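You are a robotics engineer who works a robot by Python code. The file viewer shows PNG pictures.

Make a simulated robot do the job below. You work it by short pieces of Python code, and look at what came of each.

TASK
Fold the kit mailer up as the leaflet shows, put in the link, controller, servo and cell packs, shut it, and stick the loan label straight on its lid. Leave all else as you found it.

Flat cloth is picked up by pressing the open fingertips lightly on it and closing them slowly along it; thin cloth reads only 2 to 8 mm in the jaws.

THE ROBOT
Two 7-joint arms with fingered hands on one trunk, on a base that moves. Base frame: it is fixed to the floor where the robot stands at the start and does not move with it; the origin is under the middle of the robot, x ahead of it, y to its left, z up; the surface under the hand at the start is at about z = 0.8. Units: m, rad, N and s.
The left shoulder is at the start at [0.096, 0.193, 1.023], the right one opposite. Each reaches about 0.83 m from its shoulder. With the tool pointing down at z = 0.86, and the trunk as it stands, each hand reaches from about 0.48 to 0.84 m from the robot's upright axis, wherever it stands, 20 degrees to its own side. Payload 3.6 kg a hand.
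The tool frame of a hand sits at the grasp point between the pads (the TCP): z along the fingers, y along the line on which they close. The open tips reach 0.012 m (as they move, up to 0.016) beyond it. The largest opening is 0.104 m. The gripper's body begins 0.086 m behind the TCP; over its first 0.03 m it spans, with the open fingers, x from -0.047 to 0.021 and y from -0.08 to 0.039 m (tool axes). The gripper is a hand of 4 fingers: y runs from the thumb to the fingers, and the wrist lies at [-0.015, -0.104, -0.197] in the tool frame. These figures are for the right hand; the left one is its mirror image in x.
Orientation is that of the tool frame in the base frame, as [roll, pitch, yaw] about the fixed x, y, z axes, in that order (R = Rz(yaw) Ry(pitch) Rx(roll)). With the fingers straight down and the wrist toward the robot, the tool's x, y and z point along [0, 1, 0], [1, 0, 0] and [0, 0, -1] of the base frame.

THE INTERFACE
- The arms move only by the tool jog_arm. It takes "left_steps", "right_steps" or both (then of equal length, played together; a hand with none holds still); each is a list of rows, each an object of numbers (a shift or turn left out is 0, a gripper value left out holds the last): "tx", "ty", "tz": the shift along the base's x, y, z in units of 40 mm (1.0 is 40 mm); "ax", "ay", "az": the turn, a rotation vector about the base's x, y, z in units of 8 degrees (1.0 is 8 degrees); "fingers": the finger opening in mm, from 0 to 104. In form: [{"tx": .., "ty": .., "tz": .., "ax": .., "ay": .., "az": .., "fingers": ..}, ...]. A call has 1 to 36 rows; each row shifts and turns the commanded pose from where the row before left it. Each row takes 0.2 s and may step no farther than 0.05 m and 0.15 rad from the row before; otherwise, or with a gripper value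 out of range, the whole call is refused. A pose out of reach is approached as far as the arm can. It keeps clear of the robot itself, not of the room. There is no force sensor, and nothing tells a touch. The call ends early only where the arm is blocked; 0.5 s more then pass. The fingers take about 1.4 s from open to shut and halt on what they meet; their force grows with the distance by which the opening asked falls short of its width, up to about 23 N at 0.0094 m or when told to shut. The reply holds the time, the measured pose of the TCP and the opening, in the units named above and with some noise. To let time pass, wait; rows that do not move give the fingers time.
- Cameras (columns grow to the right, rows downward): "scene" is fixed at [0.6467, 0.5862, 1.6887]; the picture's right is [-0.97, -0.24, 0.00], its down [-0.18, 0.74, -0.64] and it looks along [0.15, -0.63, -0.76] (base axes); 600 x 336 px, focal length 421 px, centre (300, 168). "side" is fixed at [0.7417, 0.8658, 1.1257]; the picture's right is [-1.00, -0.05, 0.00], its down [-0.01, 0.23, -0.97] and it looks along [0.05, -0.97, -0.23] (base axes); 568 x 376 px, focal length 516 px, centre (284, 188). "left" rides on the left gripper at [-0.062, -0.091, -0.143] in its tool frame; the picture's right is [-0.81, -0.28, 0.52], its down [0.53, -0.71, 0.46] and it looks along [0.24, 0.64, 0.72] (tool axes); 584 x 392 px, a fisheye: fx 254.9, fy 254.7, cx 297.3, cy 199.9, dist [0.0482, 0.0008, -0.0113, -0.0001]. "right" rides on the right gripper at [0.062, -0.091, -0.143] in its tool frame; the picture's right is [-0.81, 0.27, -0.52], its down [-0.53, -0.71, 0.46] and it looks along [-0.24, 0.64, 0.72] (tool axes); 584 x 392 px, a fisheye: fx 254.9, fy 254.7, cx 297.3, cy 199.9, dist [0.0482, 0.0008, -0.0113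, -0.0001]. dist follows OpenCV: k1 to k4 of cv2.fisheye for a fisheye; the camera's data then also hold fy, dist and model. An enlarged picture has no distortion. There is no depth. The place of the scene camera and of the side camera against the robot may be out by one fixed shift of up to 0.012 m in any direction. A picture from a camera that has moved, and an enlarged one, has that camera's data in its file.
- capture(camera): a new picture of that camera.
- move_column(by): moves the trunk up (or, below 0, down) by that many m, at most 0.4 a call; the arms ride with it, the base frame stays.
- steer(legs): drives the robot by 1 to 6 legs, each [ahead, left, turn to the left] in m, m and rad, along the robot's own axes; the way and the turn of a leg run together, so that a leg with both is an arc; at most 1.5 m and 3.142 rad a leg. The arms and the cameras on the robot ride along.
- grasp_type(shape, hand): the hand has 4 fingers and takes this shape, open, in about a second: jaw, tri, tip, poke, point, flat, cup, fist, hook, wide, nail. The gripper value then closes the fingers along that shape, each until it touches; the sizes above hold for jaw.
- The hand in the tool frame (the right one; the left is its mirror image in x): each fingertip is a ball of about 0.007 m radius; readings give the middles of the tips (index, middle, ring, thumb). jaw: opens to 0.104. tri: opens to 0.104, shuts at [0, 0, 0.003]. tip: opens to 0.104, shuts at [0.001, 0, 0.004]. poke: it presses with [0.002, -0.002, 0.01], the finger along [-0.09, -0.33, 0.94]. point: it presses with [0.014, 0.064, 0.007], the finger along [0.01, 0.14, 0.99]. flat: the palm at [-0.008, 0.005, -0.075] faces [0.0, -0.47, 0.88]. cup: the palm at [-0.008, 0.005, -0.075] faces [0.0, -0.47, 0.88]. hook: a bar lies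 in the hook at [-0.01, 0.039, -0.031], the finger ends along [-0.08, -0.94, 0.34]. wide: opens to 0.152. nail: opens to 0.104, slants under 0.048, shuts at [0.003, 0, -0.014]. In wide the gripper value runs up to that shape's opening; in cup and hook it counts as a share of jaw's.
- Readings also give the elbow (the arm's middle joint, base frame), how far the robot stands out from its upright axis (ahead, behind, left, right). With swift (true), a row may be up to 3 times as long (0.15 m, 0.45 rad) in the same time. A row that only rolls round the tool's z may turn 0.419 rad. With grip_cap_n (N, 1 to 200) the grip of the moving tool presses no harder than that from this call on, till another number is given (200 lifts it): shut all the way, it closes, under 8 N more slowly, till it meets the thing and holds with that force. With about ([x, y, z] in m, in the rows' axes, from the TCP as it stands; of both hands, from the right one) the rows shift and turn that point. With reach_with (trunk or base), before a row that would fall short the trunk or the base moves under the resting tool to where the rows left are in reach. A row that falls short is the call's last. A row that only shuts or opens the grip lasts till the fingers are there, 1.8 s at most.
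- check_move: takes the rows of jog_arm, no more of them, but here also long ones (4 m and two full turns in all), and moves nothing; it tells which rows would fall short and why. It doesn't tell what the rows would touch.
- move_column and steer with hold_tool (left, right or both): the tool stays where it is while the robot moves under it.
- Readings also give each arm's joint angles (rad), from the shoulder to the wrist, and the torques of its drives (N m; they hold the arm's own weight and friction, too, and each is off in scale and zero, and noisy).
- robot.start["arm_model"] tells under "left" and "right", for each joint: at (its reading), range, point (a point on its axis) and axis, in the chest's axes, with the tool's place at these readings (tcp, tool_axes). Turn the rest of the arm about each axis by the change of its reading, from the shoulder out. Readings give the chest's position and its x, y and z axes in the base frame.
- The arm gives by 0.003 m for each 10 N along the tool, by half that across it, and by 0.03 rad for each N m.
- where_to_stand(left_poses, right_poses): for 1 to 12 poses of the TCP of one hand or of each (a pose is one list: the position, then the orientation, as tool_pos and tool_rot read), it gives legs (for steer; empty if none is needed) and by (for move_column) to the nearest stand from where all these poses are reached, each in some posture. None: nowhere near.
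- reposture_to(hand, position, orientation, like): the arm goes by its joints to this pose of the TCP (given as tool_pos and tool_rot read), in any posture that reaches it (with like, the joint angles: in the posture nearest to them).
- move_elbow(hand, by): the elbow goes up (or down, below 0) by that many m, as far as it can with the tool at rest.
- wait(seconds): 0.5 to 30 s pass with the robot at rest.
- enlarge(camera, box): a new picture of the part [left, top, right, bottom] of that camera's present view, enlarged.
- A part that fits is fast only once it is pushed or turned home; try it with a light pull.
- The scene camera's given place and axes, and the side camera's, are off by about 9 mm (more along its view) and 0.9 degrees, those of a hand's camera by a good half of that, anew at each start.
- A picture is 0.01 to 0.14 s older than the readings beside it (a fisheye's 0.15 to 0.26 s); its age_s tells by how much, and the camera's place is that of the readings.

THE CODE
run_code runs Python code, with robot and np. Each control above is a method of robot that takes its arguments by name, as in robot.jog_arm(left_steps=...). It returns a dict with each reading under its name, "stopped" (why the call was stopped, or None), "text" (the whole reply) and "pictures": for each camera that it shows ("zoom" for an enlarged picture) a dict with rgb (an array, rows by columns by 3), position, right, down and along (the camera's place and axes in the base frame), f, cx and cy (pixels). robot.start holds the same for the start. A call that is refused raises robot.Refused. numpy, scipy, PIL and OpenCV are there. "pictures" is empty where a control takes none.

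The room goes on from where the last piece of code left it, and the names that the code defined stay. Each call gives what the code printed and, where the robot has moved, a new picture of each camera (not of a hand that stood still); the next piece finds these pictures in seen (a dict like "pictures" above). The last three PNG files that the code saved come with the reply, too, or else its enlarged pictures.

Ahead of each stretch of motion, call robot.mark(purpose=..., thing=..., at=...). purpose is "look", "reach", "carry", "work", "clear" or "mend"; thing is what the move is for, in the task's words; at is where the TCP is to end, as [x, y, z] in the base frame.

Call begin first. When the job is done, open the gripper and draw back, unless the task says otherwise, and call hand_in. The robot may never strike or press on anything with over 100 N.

Request:
begin()

```text
The code runs in /workdir/runs/start0.
time: 0.0
left_tool_pos: [0.5158, 0.1946, 1.0325]
left_tool_rot: [3.14, 0.002, 1.572]
left_grip_width: 0.1035
left_shape: jaw
left_fingertips: [[-0.0059, 0.0578, 0.0031], [0.0111, 0.0586, 0.0042], [0.0277, 0.06, 0.0001], [0.0, -0.0592, 0.0022]]
left_joint angles: [2.14, 0.787, -0.716, 1.981, 1.208, -2.011, 0.895]
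left_joint torques: [12.87, 0.2, 5.73, -0.69, -0.54, 0.52, 0.18]
left_elbow: [0.3313, 0.3978, 1.0265]
right_tool_pos: [0.4873, -0.3056, 0.9928]
right_tool_rot: [3.141, 0.0, 1.571]
right_grip_width: 0.1036
right_shape: jaw
right_fingertips: [[0.0069, 0.058, 0.0035], [-0.0109, 0.0583, 0.0043], [-0.0286, 0.0591, -0.0003], [0.0001, -0.0591, 0.0019]]
right_joint angles: [0.616, 2.1, 0.297, 2.075, 1.754, -1.004, 0.707]
right_joint torques: [7.76, 10.68, 7.76, -3.7, -0.33, 0.31, 0.06]
right_elbow: [0.1288, -0.458, 1.1884]
trunk travel left (down, up): [-0.25, 0.286]
robot x, y, heading: [0.0007, 0.001, -0.003]
stands out: [0.592, 0.292, 0.478, 0.536]
chest position: [0.0801, -0.0005, 1.0355]
chest axes: [[0.8012, 0.0, -0.5984], [0.0, 1.0, 0.0], [0.5984, 0.0, 0.8012]]
at 0 s; pictures: scene, right, left, side
```

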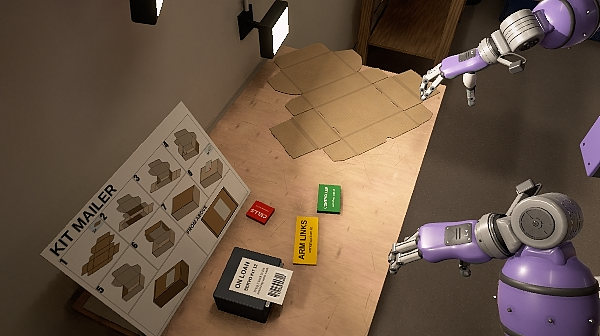

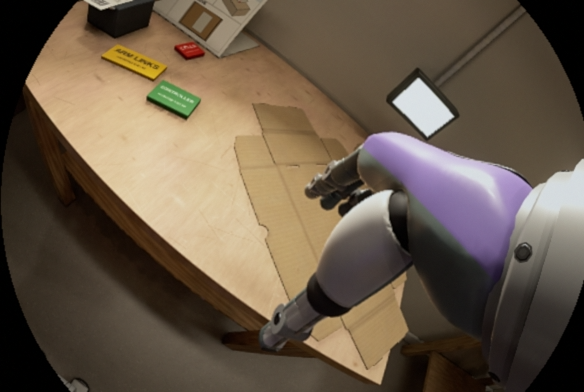

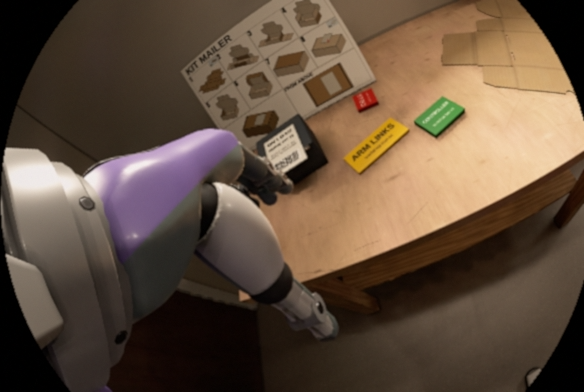

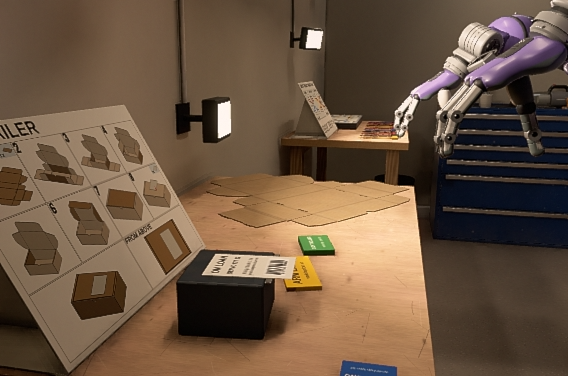

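```python
from PIL import Image
import cv2
def save(p,name,scale=1):
    im=Image.fromarray(p['rgb'] if isinstance(p,dict) else p)
    if scale!=1: im=im.resize((int(im.width*scale),int(im.height*scale)),Image.LANCZOS)
    im.save(name)
r=robot.enlarge(camera='scene',box=[30,95,260,335]); z=r['pictures']['zoom']; print(z['rgb'].shape, {k:v for k,v in z.items() if k!='rgb'}); save(z,'a.png')
r=robot.enlarge(camera='scene',box=[255,30,455,170]); z=r['pictures']['zoom']; print(z['rgb'].shape); save(z,'b.png')
r=robot.enlarge(camera='left',box=[170,0,390,150]); z=r['pictures']['zoom']; print(z['rgb'].shape); save(z,'c.png')
print(robot.start.keys())
print(robot.start['arm_model'])
```

```text
(336, 600, 3) {'position': array([0.6467, 0.5862, 1.6887]), 'right': array([-0.9714, -0.2373,  0.    ]), 'down': array([-0.1815,  0.743 , -0.6441]), 'along': array([ 0.1529, -0.6257, -0.7649]), 'f': 590.0, 'cx': 420.0, 'cy': 102.2, 'age_s': 0.028}
(336, 600, 3)
(584, 584, 3)
dict_keys(['stopped', 'text', 'time', 'left_tool_pos', 'left_tool_rot', 'left_grip_width', 'left_shape', 'left_fingertips', 'left_joint angles', 'left_joint torques', 'left_elbow', 'right_tool_pos', 'right_tool_rot', 'right_grip_width', 'right_shape', 'right_fingertips', 'right_joint angles', 'right_joint torques', 'right_elbow', 'trunk travel left (down, up)', 'robot x, y, heading', 'stands out', 'chest position', 'chest axes', 'pictures', 'arm_model'])
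{'left': {'at': [2.13908, 0.78749, -0.71541, 1.98008, 1.20707, -2.0101, 0.89588], 'range': [[-1.15192, 2.96706], [-0.40143, 2.56563], [-2.56563, 2.56563], [0.03491, 2.51327], [-2.86234, 2.86234], [-2.00713, 2.00713], [-3.00197, 3.00197]], 'point': [[0.02, 0.1246, 0.0], [0.02, 0.1926, 0.0], [0.0757, 0.2589, 0.0355], [0.2051, 0.4002, 0.1443], [0.1978, 0.3487, 0.2258], [0.1489, 0.2103, 0.3554], [0.2017, 0.2103, 0.34]], 'axis': [[0.0, -1.0, 0.0], [-0.5382, 0.0, 0.8428], [-0.5947, -0.7086, -0.3797], [0.8038, -0.5326, -0.2649], [0.25, 0.7066, -0.662], [-0.2184, -0.6249, -0.7495], [-0.9601, 0.0, 0.2798]], 'slides': [False, False, False, False, False, False, False], 'tcp': [0.3506, 0.1953, 0.2599], 'tool_axes': [[0.0, 1.0, -0.0001], [0.8012, 0.0001, 0.5983], [0.5983, 0.0, -0.8012]]}, 'right': {'at': [0.6161, 2.09911, 0.2974, 2.07537, 1.75388, -1.00287, 0.70633], 'range': [[-1.15192, 2.96706], [-0.40143, 2.56563], [-2.56563, 2.56563], [0.03491, 2.51327], [-2.86234, 2.86234], [-2.00713, 2.00713], [-3.00197, 3.00197]], 'point': [[0.02, -0.1246, 0.0], [0.02, -0.1926, 0.0], [-0.0073, -0.2735, 0.0385], [-0.0524, -0.4578, 0.1505], [0.0132, -0.4273, 0.2146], [0.1495, -0.3203, 0.3058], [0.2023, -0.3203, 0.2904]], 'axis': [[0.0, -1.0, 0.0], [-0.8161, 0.0, -0.5779], [-0.2913, -0.8637, 0.4113], [-0.7164, 0.4819, 0.5046], [0.6958, 0.5469, 0.4656], [0.1811, -0.7609, 0.6231], [0.9602, -0.0002, -0.2794]], 'slides': [False, False, False, False, False, False, False], 'tcp': [0.3513, -0.3053, 0.2103], 'tool_axes': [[0.0003, 1.0, 0.0002], [0.801, -0.0003, 0.5987], [0.5987, 0.0, -0.801]]}}
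at 0 s; pictures: a.png, b.png, c.png
```

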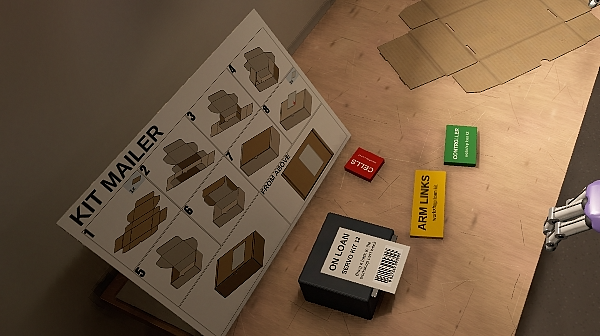

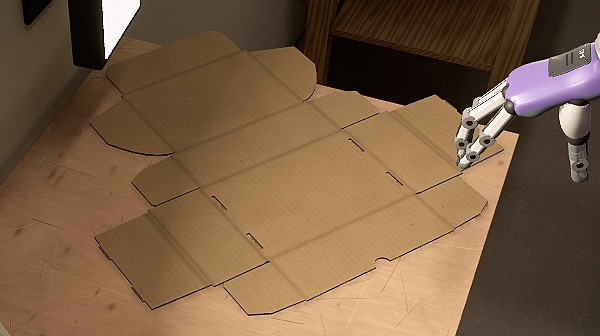

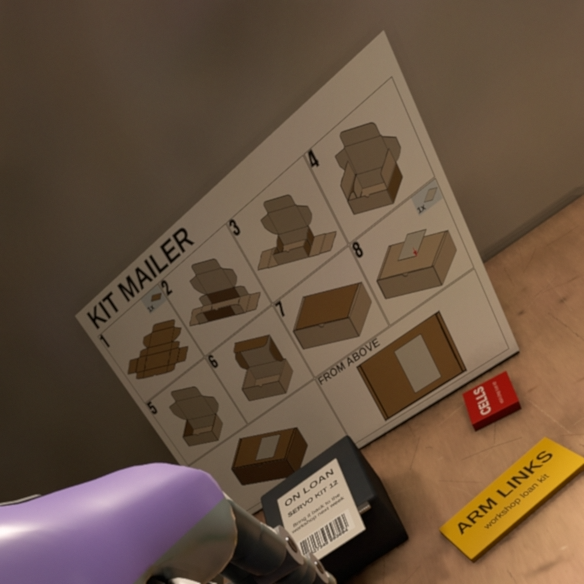

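```python
def zoom(cam,box,name=None,scale=1):
    r=robot.enlarge(camera=cam,box=[int(b) for b in box]); z=r['pictures']['zoom']
    if name: save(z,name,scale)
    return z
def bright(im,g=0.6):
    return (255*(im/255.)**g).astype(np.uint8)
z1=zoom('scene',[60,190,170,290]); z2=zoom('scene',[130,115,240,215]); z3=zoom('side',[0,120,200,280])
save(bright(z1['rgb']),'a.png',2);save(bright(z2['rgb']),'b.png',2);save(bright(z3['rgb']),'c.png',2)
```

```text
at 0 s; pictures: a.png, b.png, c.png
```

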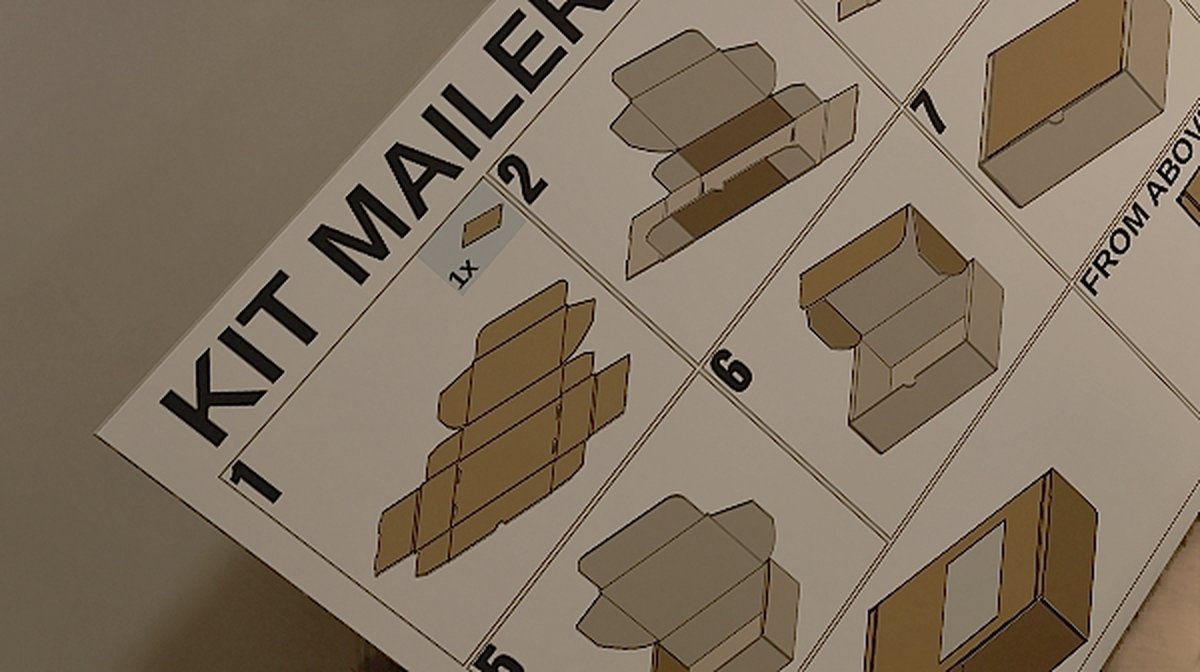

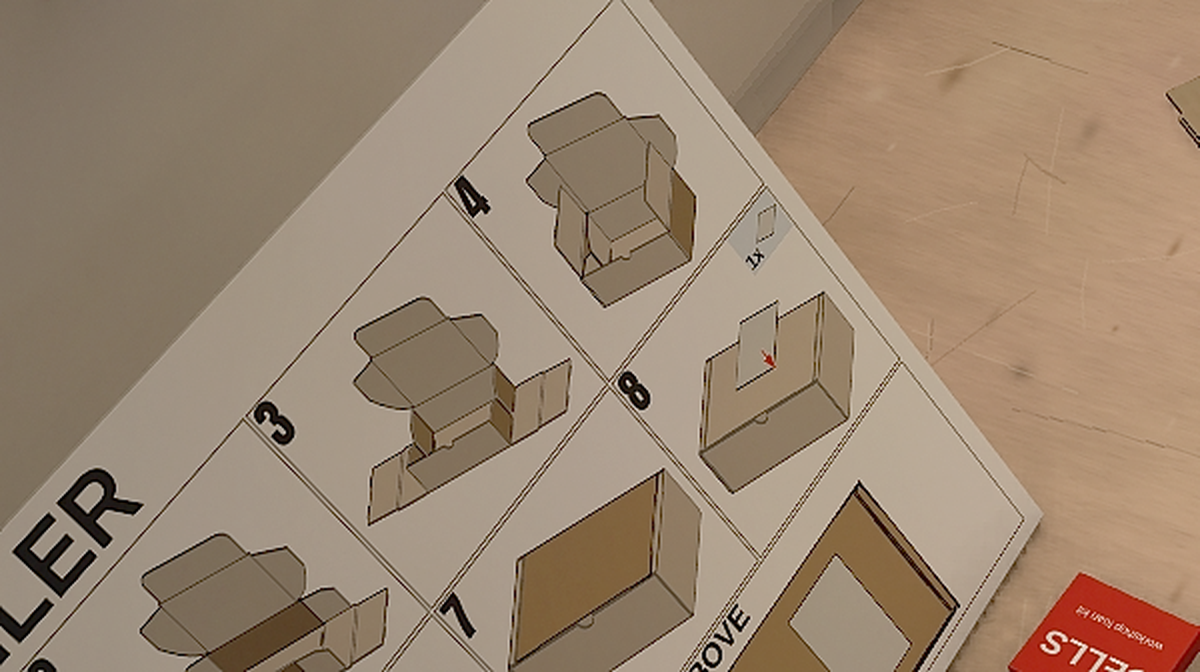

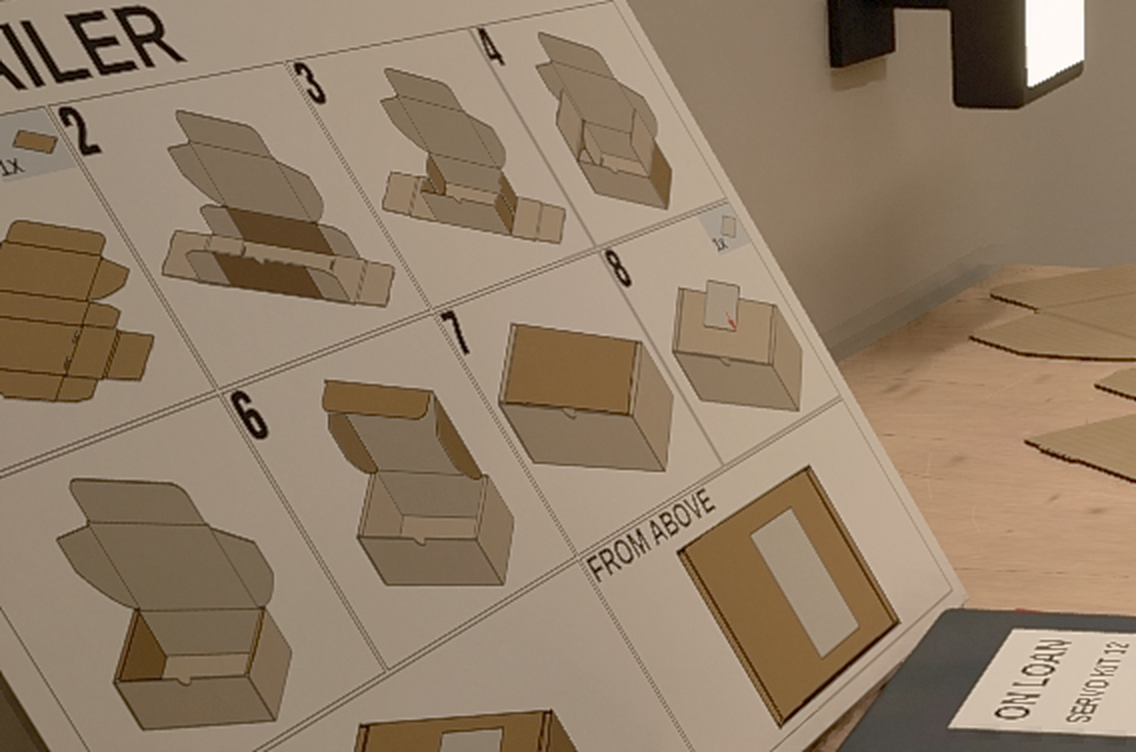

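```python
from scipy.spatial.transform import Rotation as Rot
def proj(p,P):
    P=np.asarray(P,float); d=P-np.array(p['position'])
    x=d@np.array(p['right']); y=d@np.array(p['down']); z=d@np.array(p['along'])
    if p.get('dist') is not None and p.get('model','')!='pinhole' and 'fy' in p:
        r=np.sqrt(x*x+y*y)+1e-12; th=np.arctan2(r,z); k=p['dist']
        td=th*(1+k[0]*th**2+k[1]*th**4+k[2]*th**6+k[3]*th**8)
        return np.stack([p['cx']+p['f']*td*x/r,p['cy']+p['fy']*td*y/r],-1)
    return np.stack([p['cx']+p['f']*x/z,p['cy']+p['f']*y/z],-1)
def ray(p,uv):
    u,v=uv
    if p.get('dist') is not None and 'fy' in p:
        a=(u-p['cx'])/p['f']; b=(v-p['cy'])/p['fy']; td=np.hypot(a,b)+1e-12; k=p['dist']; th=td
        for _ in range(20):
            th=td/(1+k[0]*th**2+k[1]*th**4+k[2]*th**6+k[3]*th**8)
        d=np.array([np.sin(th)*a/td,np.sin(th)*b/td,np.cos(th)])
    else:
        d=np.array([(u-p['cx'])/p['f'],(v-p['cy'])/p['f'],1])
    d=d[0]*np.array(p['right'])+d[1]*np.array(p['down'])+d[2]*np.array(p['along'])
    return np.array(p['position']),d/np.linalg.norm(d)
def onz(p,uv,z):
    o,d=ray(p,uv); return o+d*(z-o[2])/d[2]
def tri(obs):
    A=np.zeros((3,3));b=np.zeros(3);rs=[]
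    for p,uv in obs:
        o,d=ray(p,uv); M=np.eye(3)-np.outer(d,d); A+=M;b+=M@o; rs.append((o,M))
    X=np.linalg.solve(A,b)
    return X,[round(float(np.linalg.norm(M@(X-o))),4) for o,M in rs]
def ortho(p,x0,x1,y0,y1,z,res=0.0005,grid=0.05):
    # image up = +x, image left=+y
    xs=np.arange(x1,x0,-res); ys=np.arange(y1,y0,-res)
    X,Y=np.meshgrid(xs,ys,indexing='ij'); P=np.stack([X,Y,np.full_like(X,z)],-1)
    uv=proj(p,P).astype(np.float32)
    im=cv2.remap(p['rgb'],uv[...,0]-0.5*0,uv[...,1]-0.5*0,cv2.INTER_CUBIC)
    im=bright(im,0.75).copy()
    if grid:
        ov=im.copy()
        for x in np.arange(np.ceil(x0/grid)*grid,x1,grid):
            r=int(round((x1-x)/res)); cv2.line(ov,(0,r),(im.shape[1],r),(0,255,255),1); cv2.putText(im,'%.2f'%x,(2,r-2),0,0.45,(255,255,255),1);cv2.putText(ov,'%.2f'%x,(2,r-2),0,0.45,(255,255,255),1)
        for y in np.arange(np.ceil(y0/grid)*grid,y1,grid):
            c=int(round((y1-y)/res)); cv2.line(ov,(c,0),(c,im.shape[0]),(0,255,255),1); cv2.putText(im,'%.2f'%y,(c+2,12),0,0.45,(255,255,255),1);cv2.putText(ov,'%.2f'%y,(c+2,12),0,0.45,(255,255,255),1)
        im=cv2.addWeighted(im,0.75,ov,0.25,0)
    return im
S0=robot.start['pictures']
print({k:v for k,v in S0['left'].items() if k!='rgb'})
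save(ortho(S0['scene'],0.35,1.15,-0.75,0.65,0.8,0.001,0.1),'a.png')
zb=zoom('scene',[255,30,455,170])
save(ortho(zb,0.42,1.0,-0.66,-0.04,0.8,0.0005),'b.png')
save(zoom('side',[190,160,430,240]),'c.png',2)
```

```text
{'position': array([0.4255, 0.1336, 1.1759]), 'right': array([-0.2749, -0.8102, -0.5176]), 'down': array([-0.7126,  0.5331, -0.456 ]), 'along': array([ 0.6454,  0.2435, -0.724 ]), 'f': 254.9, 'cx': 297.3, 'cy': 199.9, 'fy': 254.7, 'dist': array([ 0.0482,  0.0008, -0.0113, -0.0001]), 'model': 'fisheye', 'age_s': 0.165}
at 0 s; pictures: a.png, b.png, c.png
```

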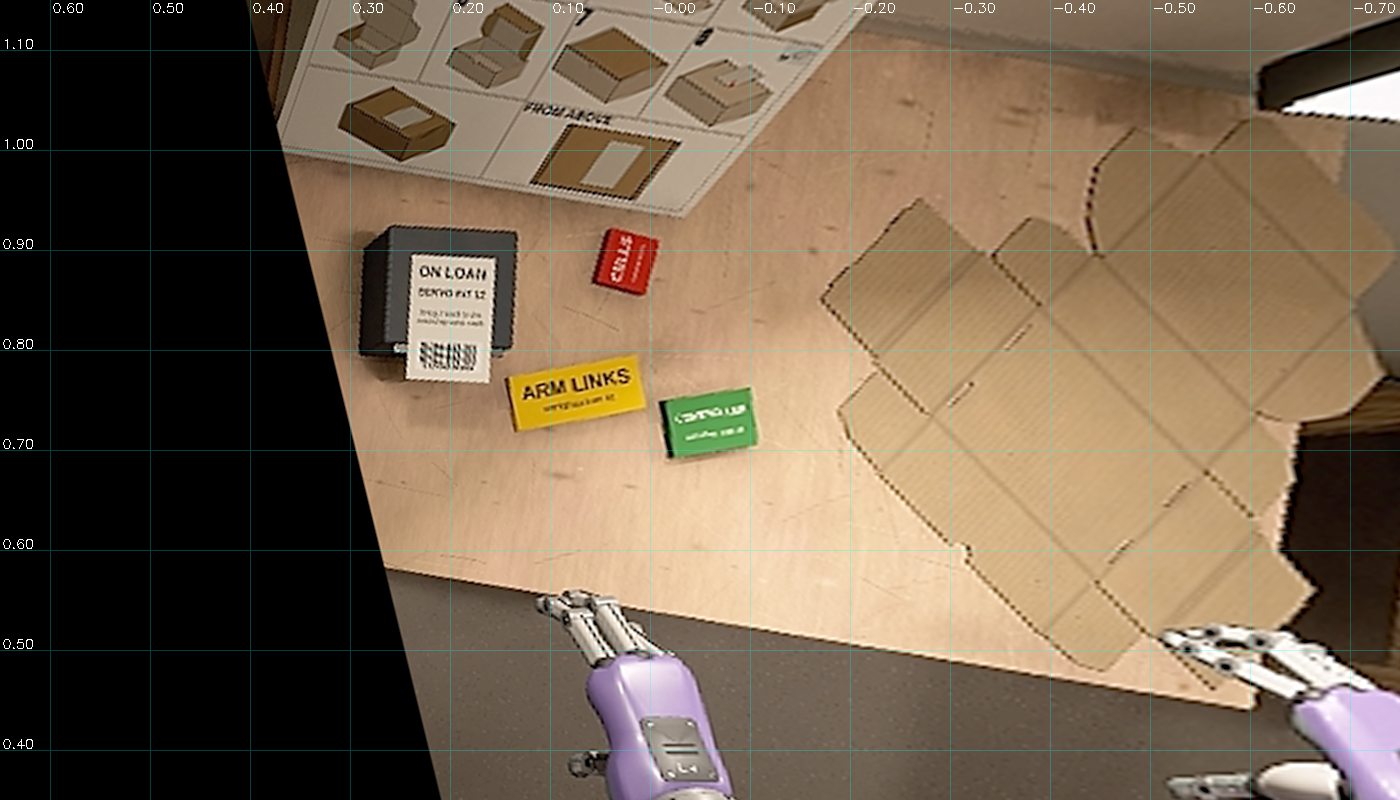

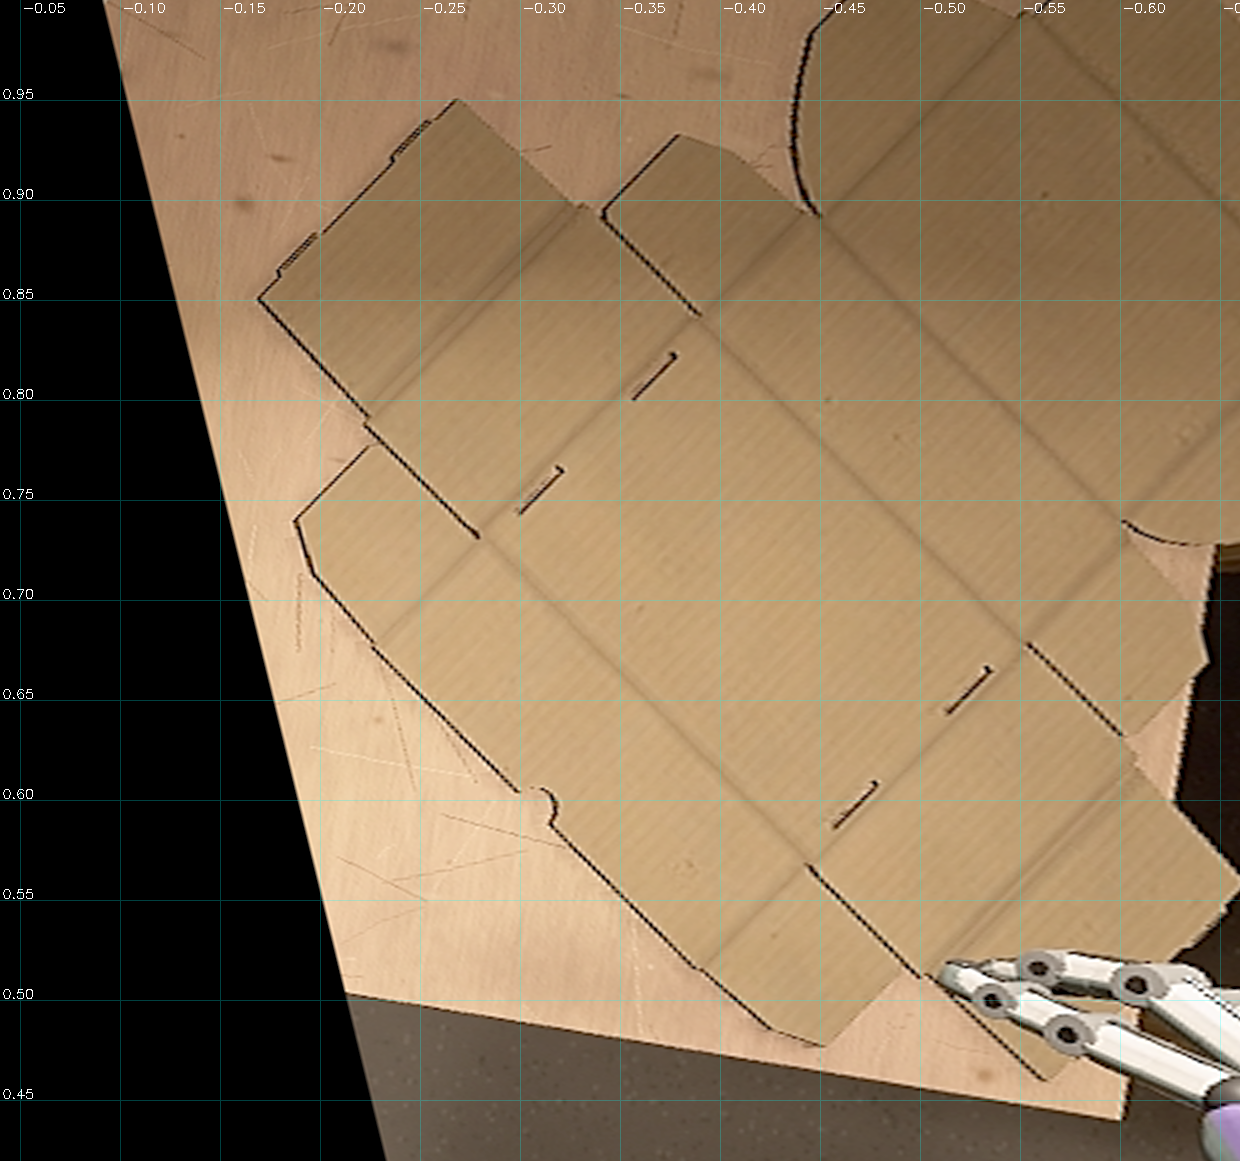

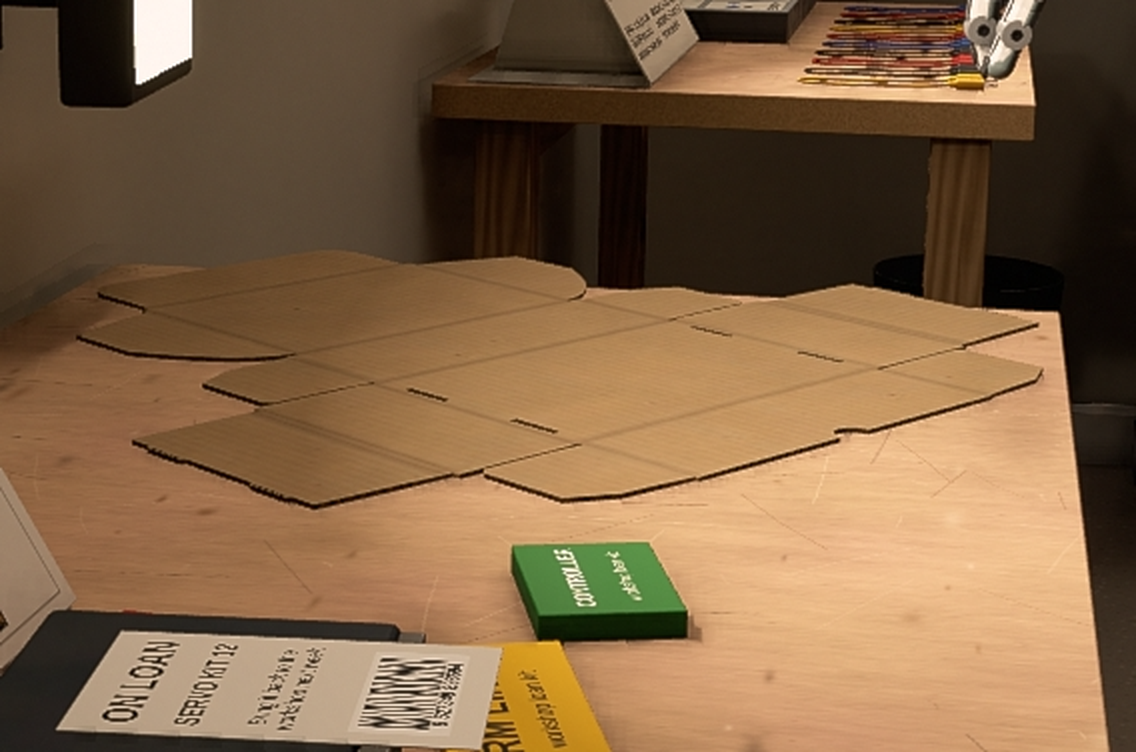

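```python
save(zoom('side',[300,320,440,376]),'a.png',2)
save(zoom('side',[160,220,350,350]),'b.png',2)
save(zoom('scene',[205,175,355,330]),'c.png',2)
```

```text
at 0 s; pictures: a.png, b.png, c.png
```

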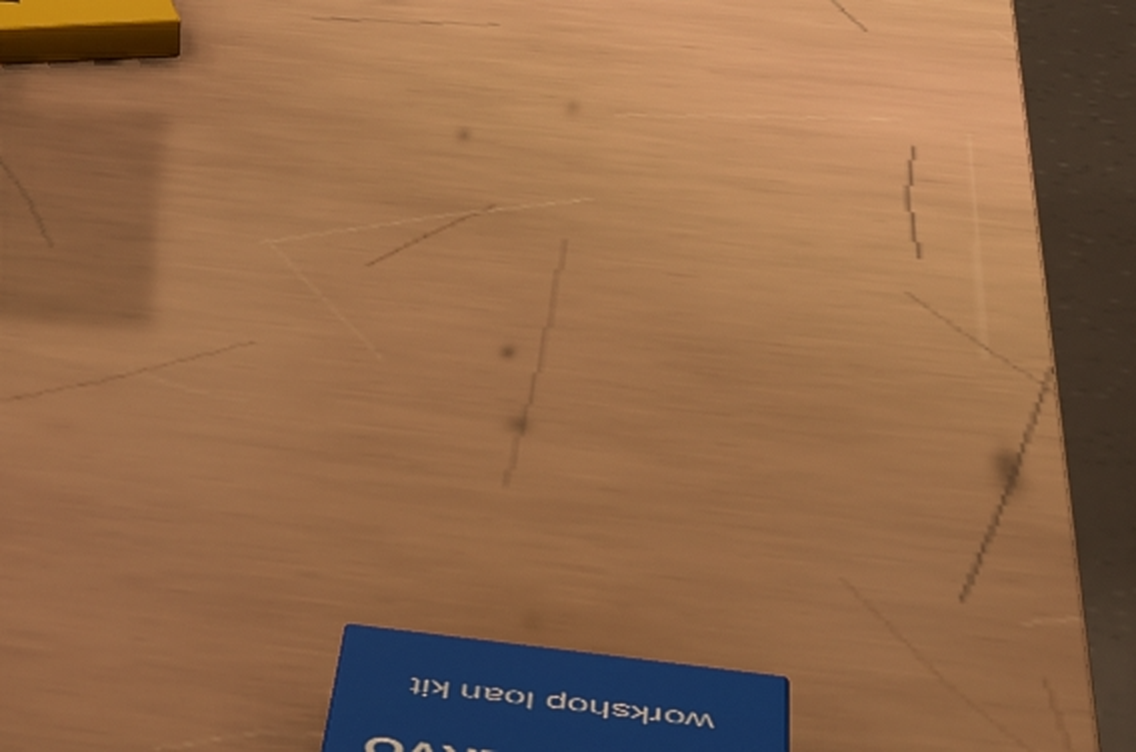

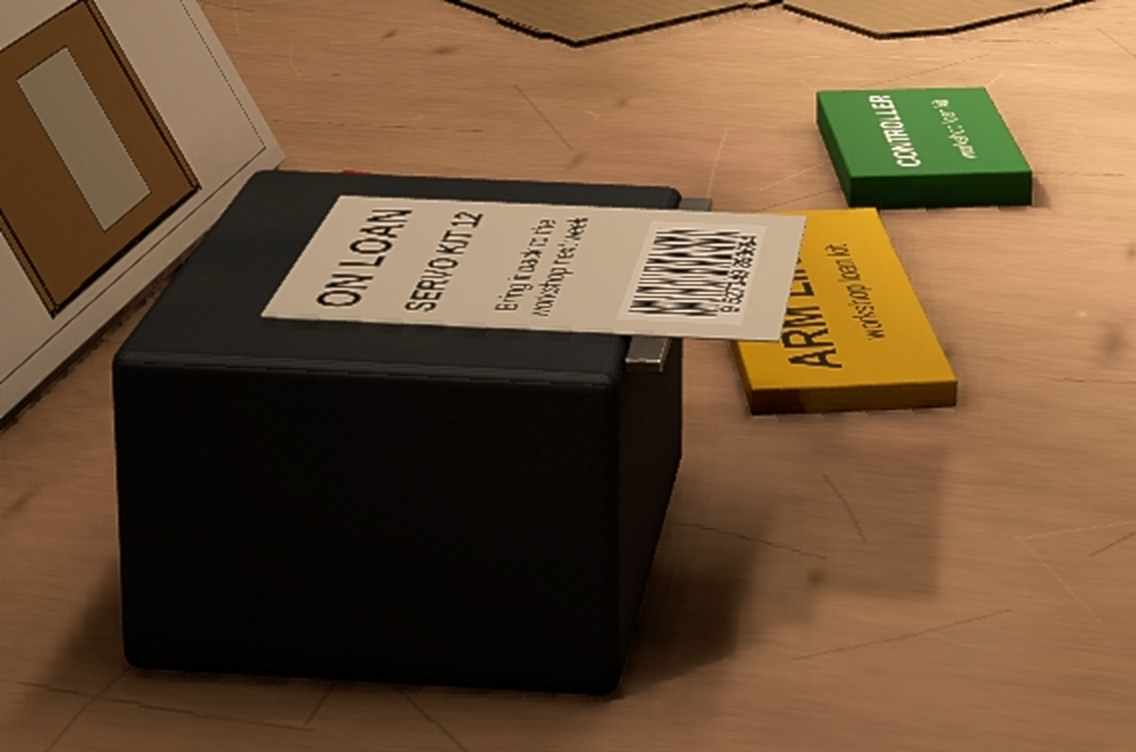

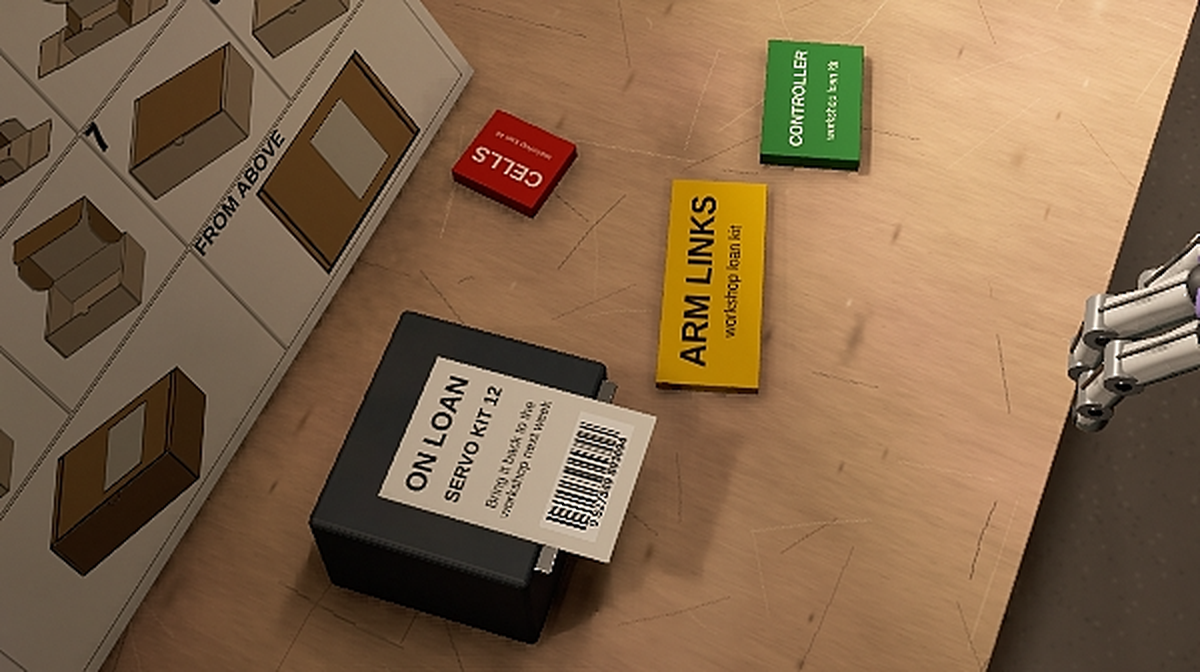

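```python
save(zoom('right',[210,80,430,380]),'a.png',2)
save(zoom('right',[60,0,270,130]),'b.png',2)
save(zoom('left',[240,70,480,200]),'c.png',2)
```

```text
at 0 s; pictures: a.png, b.png, c.png
```

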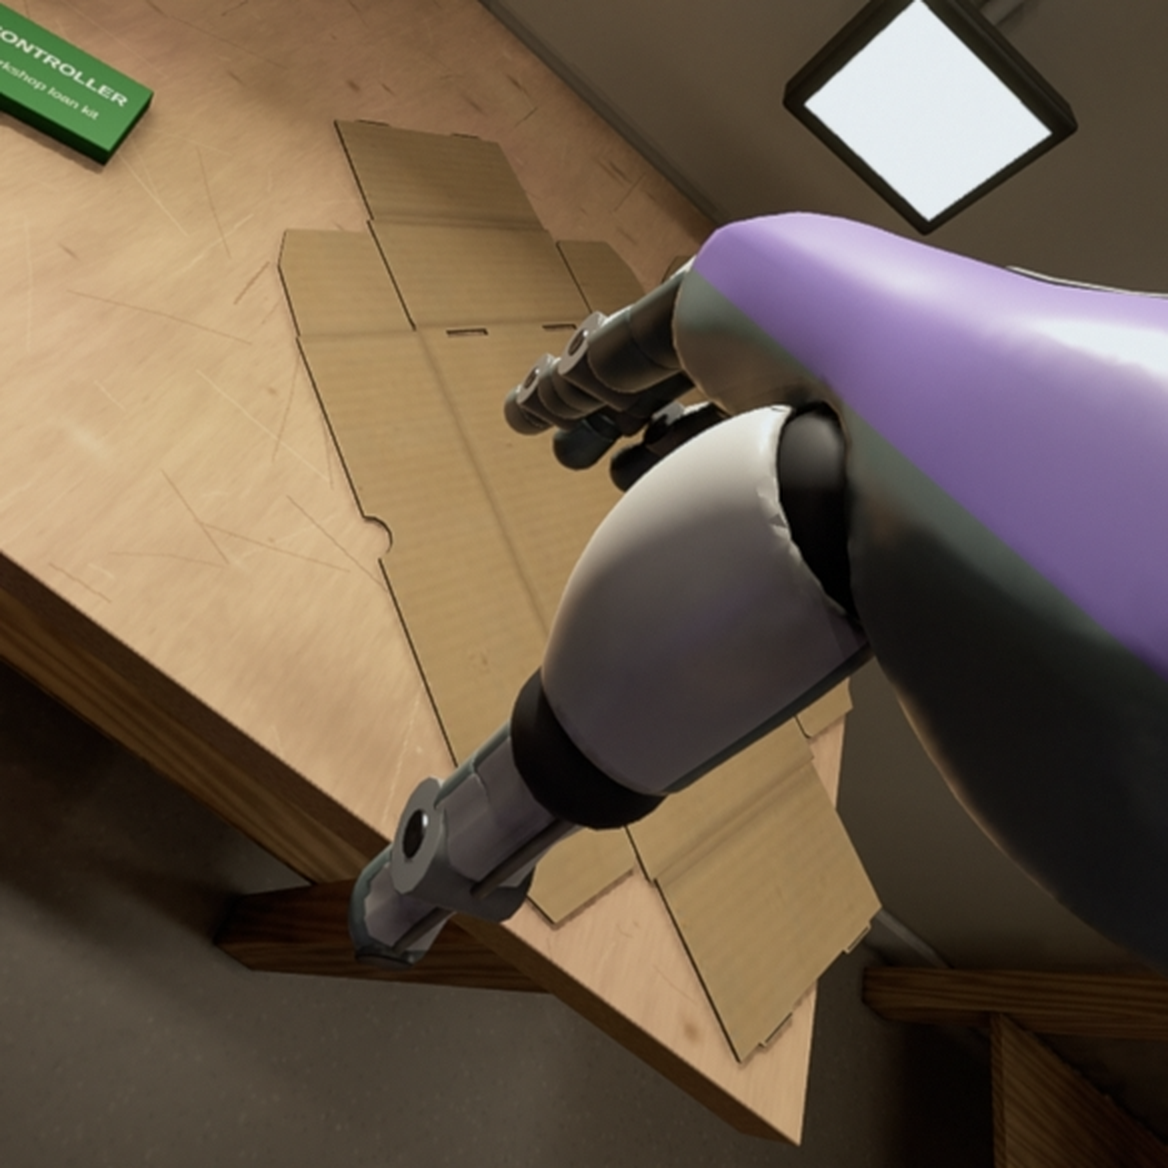

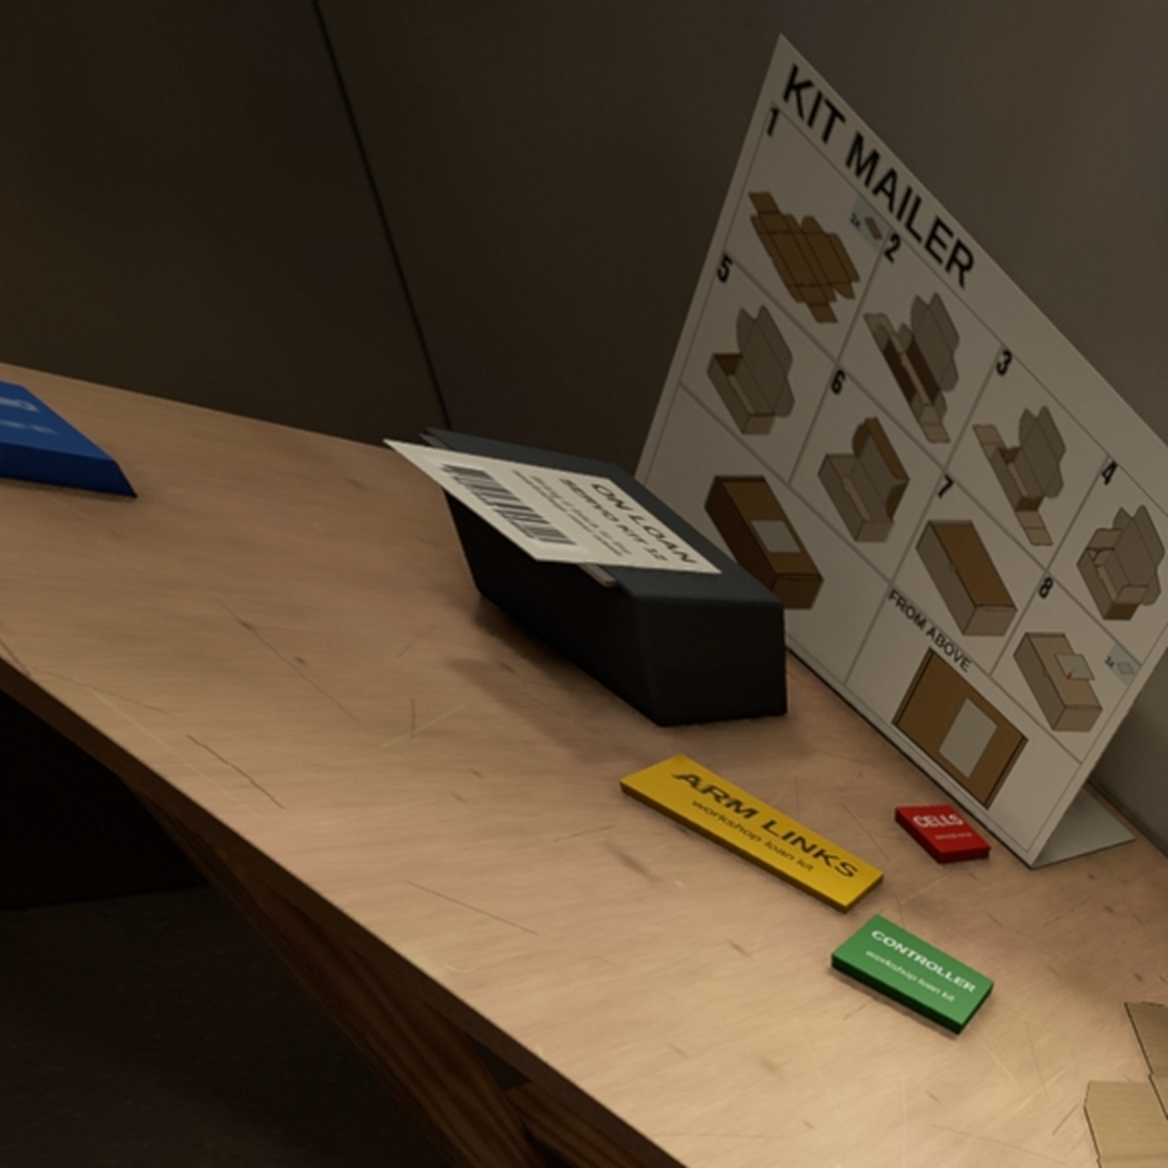

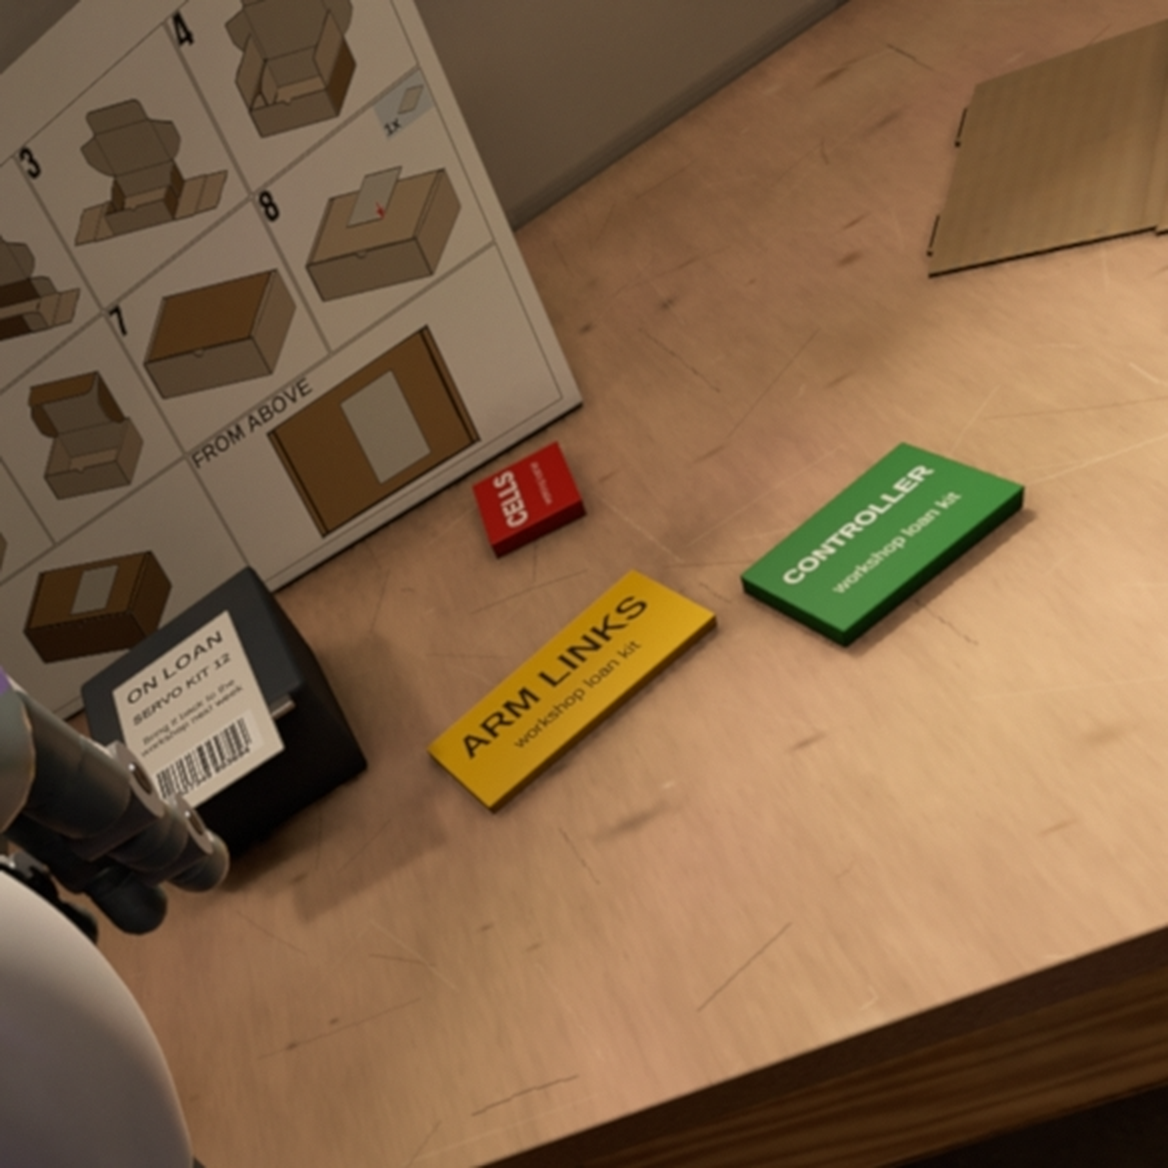

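```python
from scipy.optimize import least_squares
Z={'A':('scene',zb),'B':('side',zoom('side',[190,160,430,240])),'C':('right',zoom('right',[210,80,430,380])),'D':('right',zoom('right',[60,0,270,130])),
'E':('left',zoom('left',[240,70,480,200])),'F':('scene',zoom('scene',[205,175,355,330])),'G':('side',zoom('side',[160,220,350,350]))}
for k,(c,z) in Z.items(): print(k,{a:b for a,b in z.items() if a!='rgb'})
def o2uv(c,r): return proj(zb,[1.0-r*0.0005,-0.04-c*0.0005,0.8])
def h(u,v): return np.array([u/2-0.25,v/2-0.25])
pts={
'p1':dict(A=o2uv(258,298),B=h(314,504),C=h(335,121),E=h(930,273),D=h(1127,1003)),
'p2':dict(A=o2uv(457,99),B=h(133,440),C=h(498,143),E=h(974,86)),
'p3':dict(A=o2uv(296,521),B=h(563,498),C=h(287,230),D=h(1089,1082)),
'p5':dict(A=o2uv(480,537),B=h(580,444),C=h(415,328)),
'p6':dict(A=o2uv(518,792),B=h(839,438),C=h(364,516)),
'p7':dict(A=o2uv(1124,1119),B=h(1058,312),C=h(801,1143)),
'p8':dict(A=o2uv(1044,1080),B=h(1038,323),C=h(740,1060)),
'p9':dict(A=o2uv(822,1046),B=h(1042,370),C=h(555,924)),
'c1':dict(F=h(769,41),G=h(818,91),D=h(993,981),E=h(903,443)),
'c2':dict(F=h(863,46),G=h(985,87),D=h(958,1019),E=h(1023,487)),
'c3':dict(F=h(860,160),G=h(1031,171),D=h(832,954),E=h(846,632)),
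'c4':dict(F=h(761,154),G=h(850,178),D=h(878,914),E=h(742,577)),
'l1':dict(F=h(673,180),D=h(884,874),E=h(634,570)),
'l2':dict(F=h(767,184),G=h(877,209),D=h(846,904),E=h(716,616)),
'l3':dict(F=h(758,387),G=h(956,380),D=h(621,783),E=h(492,805)),
'l4':dict(F=h(656,382),G=h(751,389),D=h(680,755),E=h(429,749)),
'b1':dict(F=h(438,357),G=h(340,196),D=h(720,572),E=h(229,612)),
'b2':dict(F=h(656,417),G=h(807,217),D=h(535,559),E=h(285,749)),
'b3':dict(F=h(609,562),G=h(779,339),D=h(384,440)),
'b4':dict(F=h(379,496),G=h(262,316),E=h(112,692)),
'lf':dict(F=h(473,70),G=h(284,159),D=h(1031,866),E=h(581,404)),
'r1':dict(F=h(498,110),D=h(955,805),E=h(557,442)),
'r2':dict(F=h(578,146),D=h(989,846),E=h(584,502)),
'r3':dict(F=h(533,206),D=h(940,849),E=h(496,542)),
'r4':dict(F=h(453,169),D=h(895,808),E=h(473,484)),
}
for k,o in pts.items():
    X,e=tri([(Z[c][1],uv) for c,uv in o.items()]); print(k,X.round(4),e)
```

```text
A {'position': array([0.6467, 0.5862, 1.6887]), 'right': array([-0.9714, -0.2373,  0.    ]), 'down': array([-0.1815,  0.743 , -0.6441]), 'along': array([ 0.1529, -0.6257, -0.7649]), 'f': 1011.4, 'cx': 168.0, 'cy': 331.2, 'age_s': 0.028}
B {'position': array([0.7417, 0.8658, 1.1257]), 'right': array([-0.9989, -0.0464,  0.    ]), 'down': array([-0.0108,  0.2331, -0.9724]), 'along': array([ 0.0452, -0.9713, -0.2333]), 'f': 1222.4, 'cx': 222.5, 'cy': 159.6, 'age_s': 0.018}
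C {'position': array([ 0.3963, -0.2436,  1.1367]), 'right': array([ 0.2744, -0.8099,  0.5186]), 'down': array([-0.7135, -0.533 , -0.4548]), 'along': array([ 0.6447, -0.2452, -0.724 ]), 'f': 397.3, 'cx': 240.5, 'cy': 218.4, 'age_s': 0.208}
D {'position': array([ 0.3963, -0.2436,  1.1367]), 'right': array([ 0.2744, -0.8099,  0.5186]), 'down': array([-0.7135, -0.533 , -0.4548]), 'along': array([ 0.6447, -0.2452, -0.724 ]), 'f': 287.0, 'cx': 615.3, 'cy': 615.3, 'age_s': 0.208}
E {'position': array([0.4255, 0.1336, 1.1759]), 'right': array([-0.2749, -0.8102, -0.5176]), 'down': array([-0.7126,  0.5331, -0.456 ]), 'along': array([ 0.6454,  0.2435, -0.724 ]), 'f': 494.7, 'cx': 122.0, 'cy': 456.0, 'age_s': 0.165}
F {'position': array([0.6467, 0.5862, 1.6887]), 'right': array([-0.9714, -0.2373,  0.    ]), 'down': array([-0.1815,  0.743 , -0.6441]), 'along': array([ 0.1529, -0.6257, -0.7649]), 'f': 913.5, 'cx': 343.4, 'cy': -15.2, 'age_s': 0.028}
G {'position': array([0.7417, 0.8658, 1.1257]), 'right': array([-0.9989, -0.0464,  0.    ]), 'down': array([-0.0108,  0.2331, -0.9724]), 'along': array([ 0.0452, -0.9713, -0.2333]), 'f': 1494.0, 'cx': 367.9, 'cy': -92.6, 'age_s': 0.018}
p1 [ 0.8561 -0.1802  0.7969] [0.0073, 0.0104, 0.0049, 0.0065, 0.0062]
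p2 [ 0.9544 -0.278   0.797 ] [0.0051, 0.0103, 0.0081, 0.0079]
p3 [ 0.7436 -0.1984  0.794 ] [0.0051, 0.0088, 0.0075, 0.0061]
p5 [ 0.7342 -0.2903  0.7922] [0.0027, 0.0077, 0.0103]
p6 [ 0.6055 -0.3128  0.7886] [0.0027, 0.0066, 0.0093]
p7 [ 0.4352 -0.64    0.7769] [0.0044, 0.0079, 0.0112]
p8 [ 0.456  -0.5946  0.7802] [0.0045, 0.0075, 0.0109]
p9 [ 0.4747 -0.4781  0.7804] [0.0033, 0.0065, 0.0095]
c1 [ 0.7643 -0.0984  0.8054] [0.005, 0.0088, 0.0061, 0.0075]
c2 [ 0.7077 -0.1054  0.8067] [0.004, 0.0098, 0.0062, 0.0076]
c3 [ 0.6953 -0.0239  0.805 ] [0.0047, 0.008, 0.0054, 0.0072]
c4 [ 0.752  -0.0151  0.8051] [0.0051, 0.0082, 0.0061, 0.007]
l1 [0.7987 0.0115 0.8046] [0.0074, 0.0035, 0.0041]
l2 [0.7442 0.003  0.8022] [0.0045, 0.0087, 0.0065, 0.0066]
l3 [0.7222 0.13   0.8016] [0.0047, 0.0068, 0.004, 0.0074]
l4 [0.7754 0.1399 0.8021] [0.0047, 0.0062, 0.0043, 0.0067]
b1 [0.8734 0.1862 0.8717] [0.0049, 0.0065, 0.0051, 0.0059]
b2 [0.7603 0.1926 0.8709] [0.0041, 0.0068, 0.0045, 0.0064]
b3 [0.763  0.2704 0.871 ] [0.0024, 0.0042, 0.0065]
b4 [0.876  0.2633 0.8717] [0.0033, 0.0048, 0.0076]
lf [ 0.9345 -0.0369  0.8   ] [0.0038, 0.0082, 0.0065, 0.0055]
r1 [0.8938 0.0072 0.831 ] [0.0077, 0.0071, 0.012]
r2 [ 0.8698 -0.0055  0.8099] [0.0213, 0.0292, 0.0084]
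r3 [0.8876 0.0351 0.788 ] [0.0171, 0.0158, 0.0126]
r4 [0.9053 0.049  0.813 ] [0.0111, 0.0241, 0.0161]
at 0 s; pictures: 019_zoom.png, 020_zoom.png, 021_zoom.png
```

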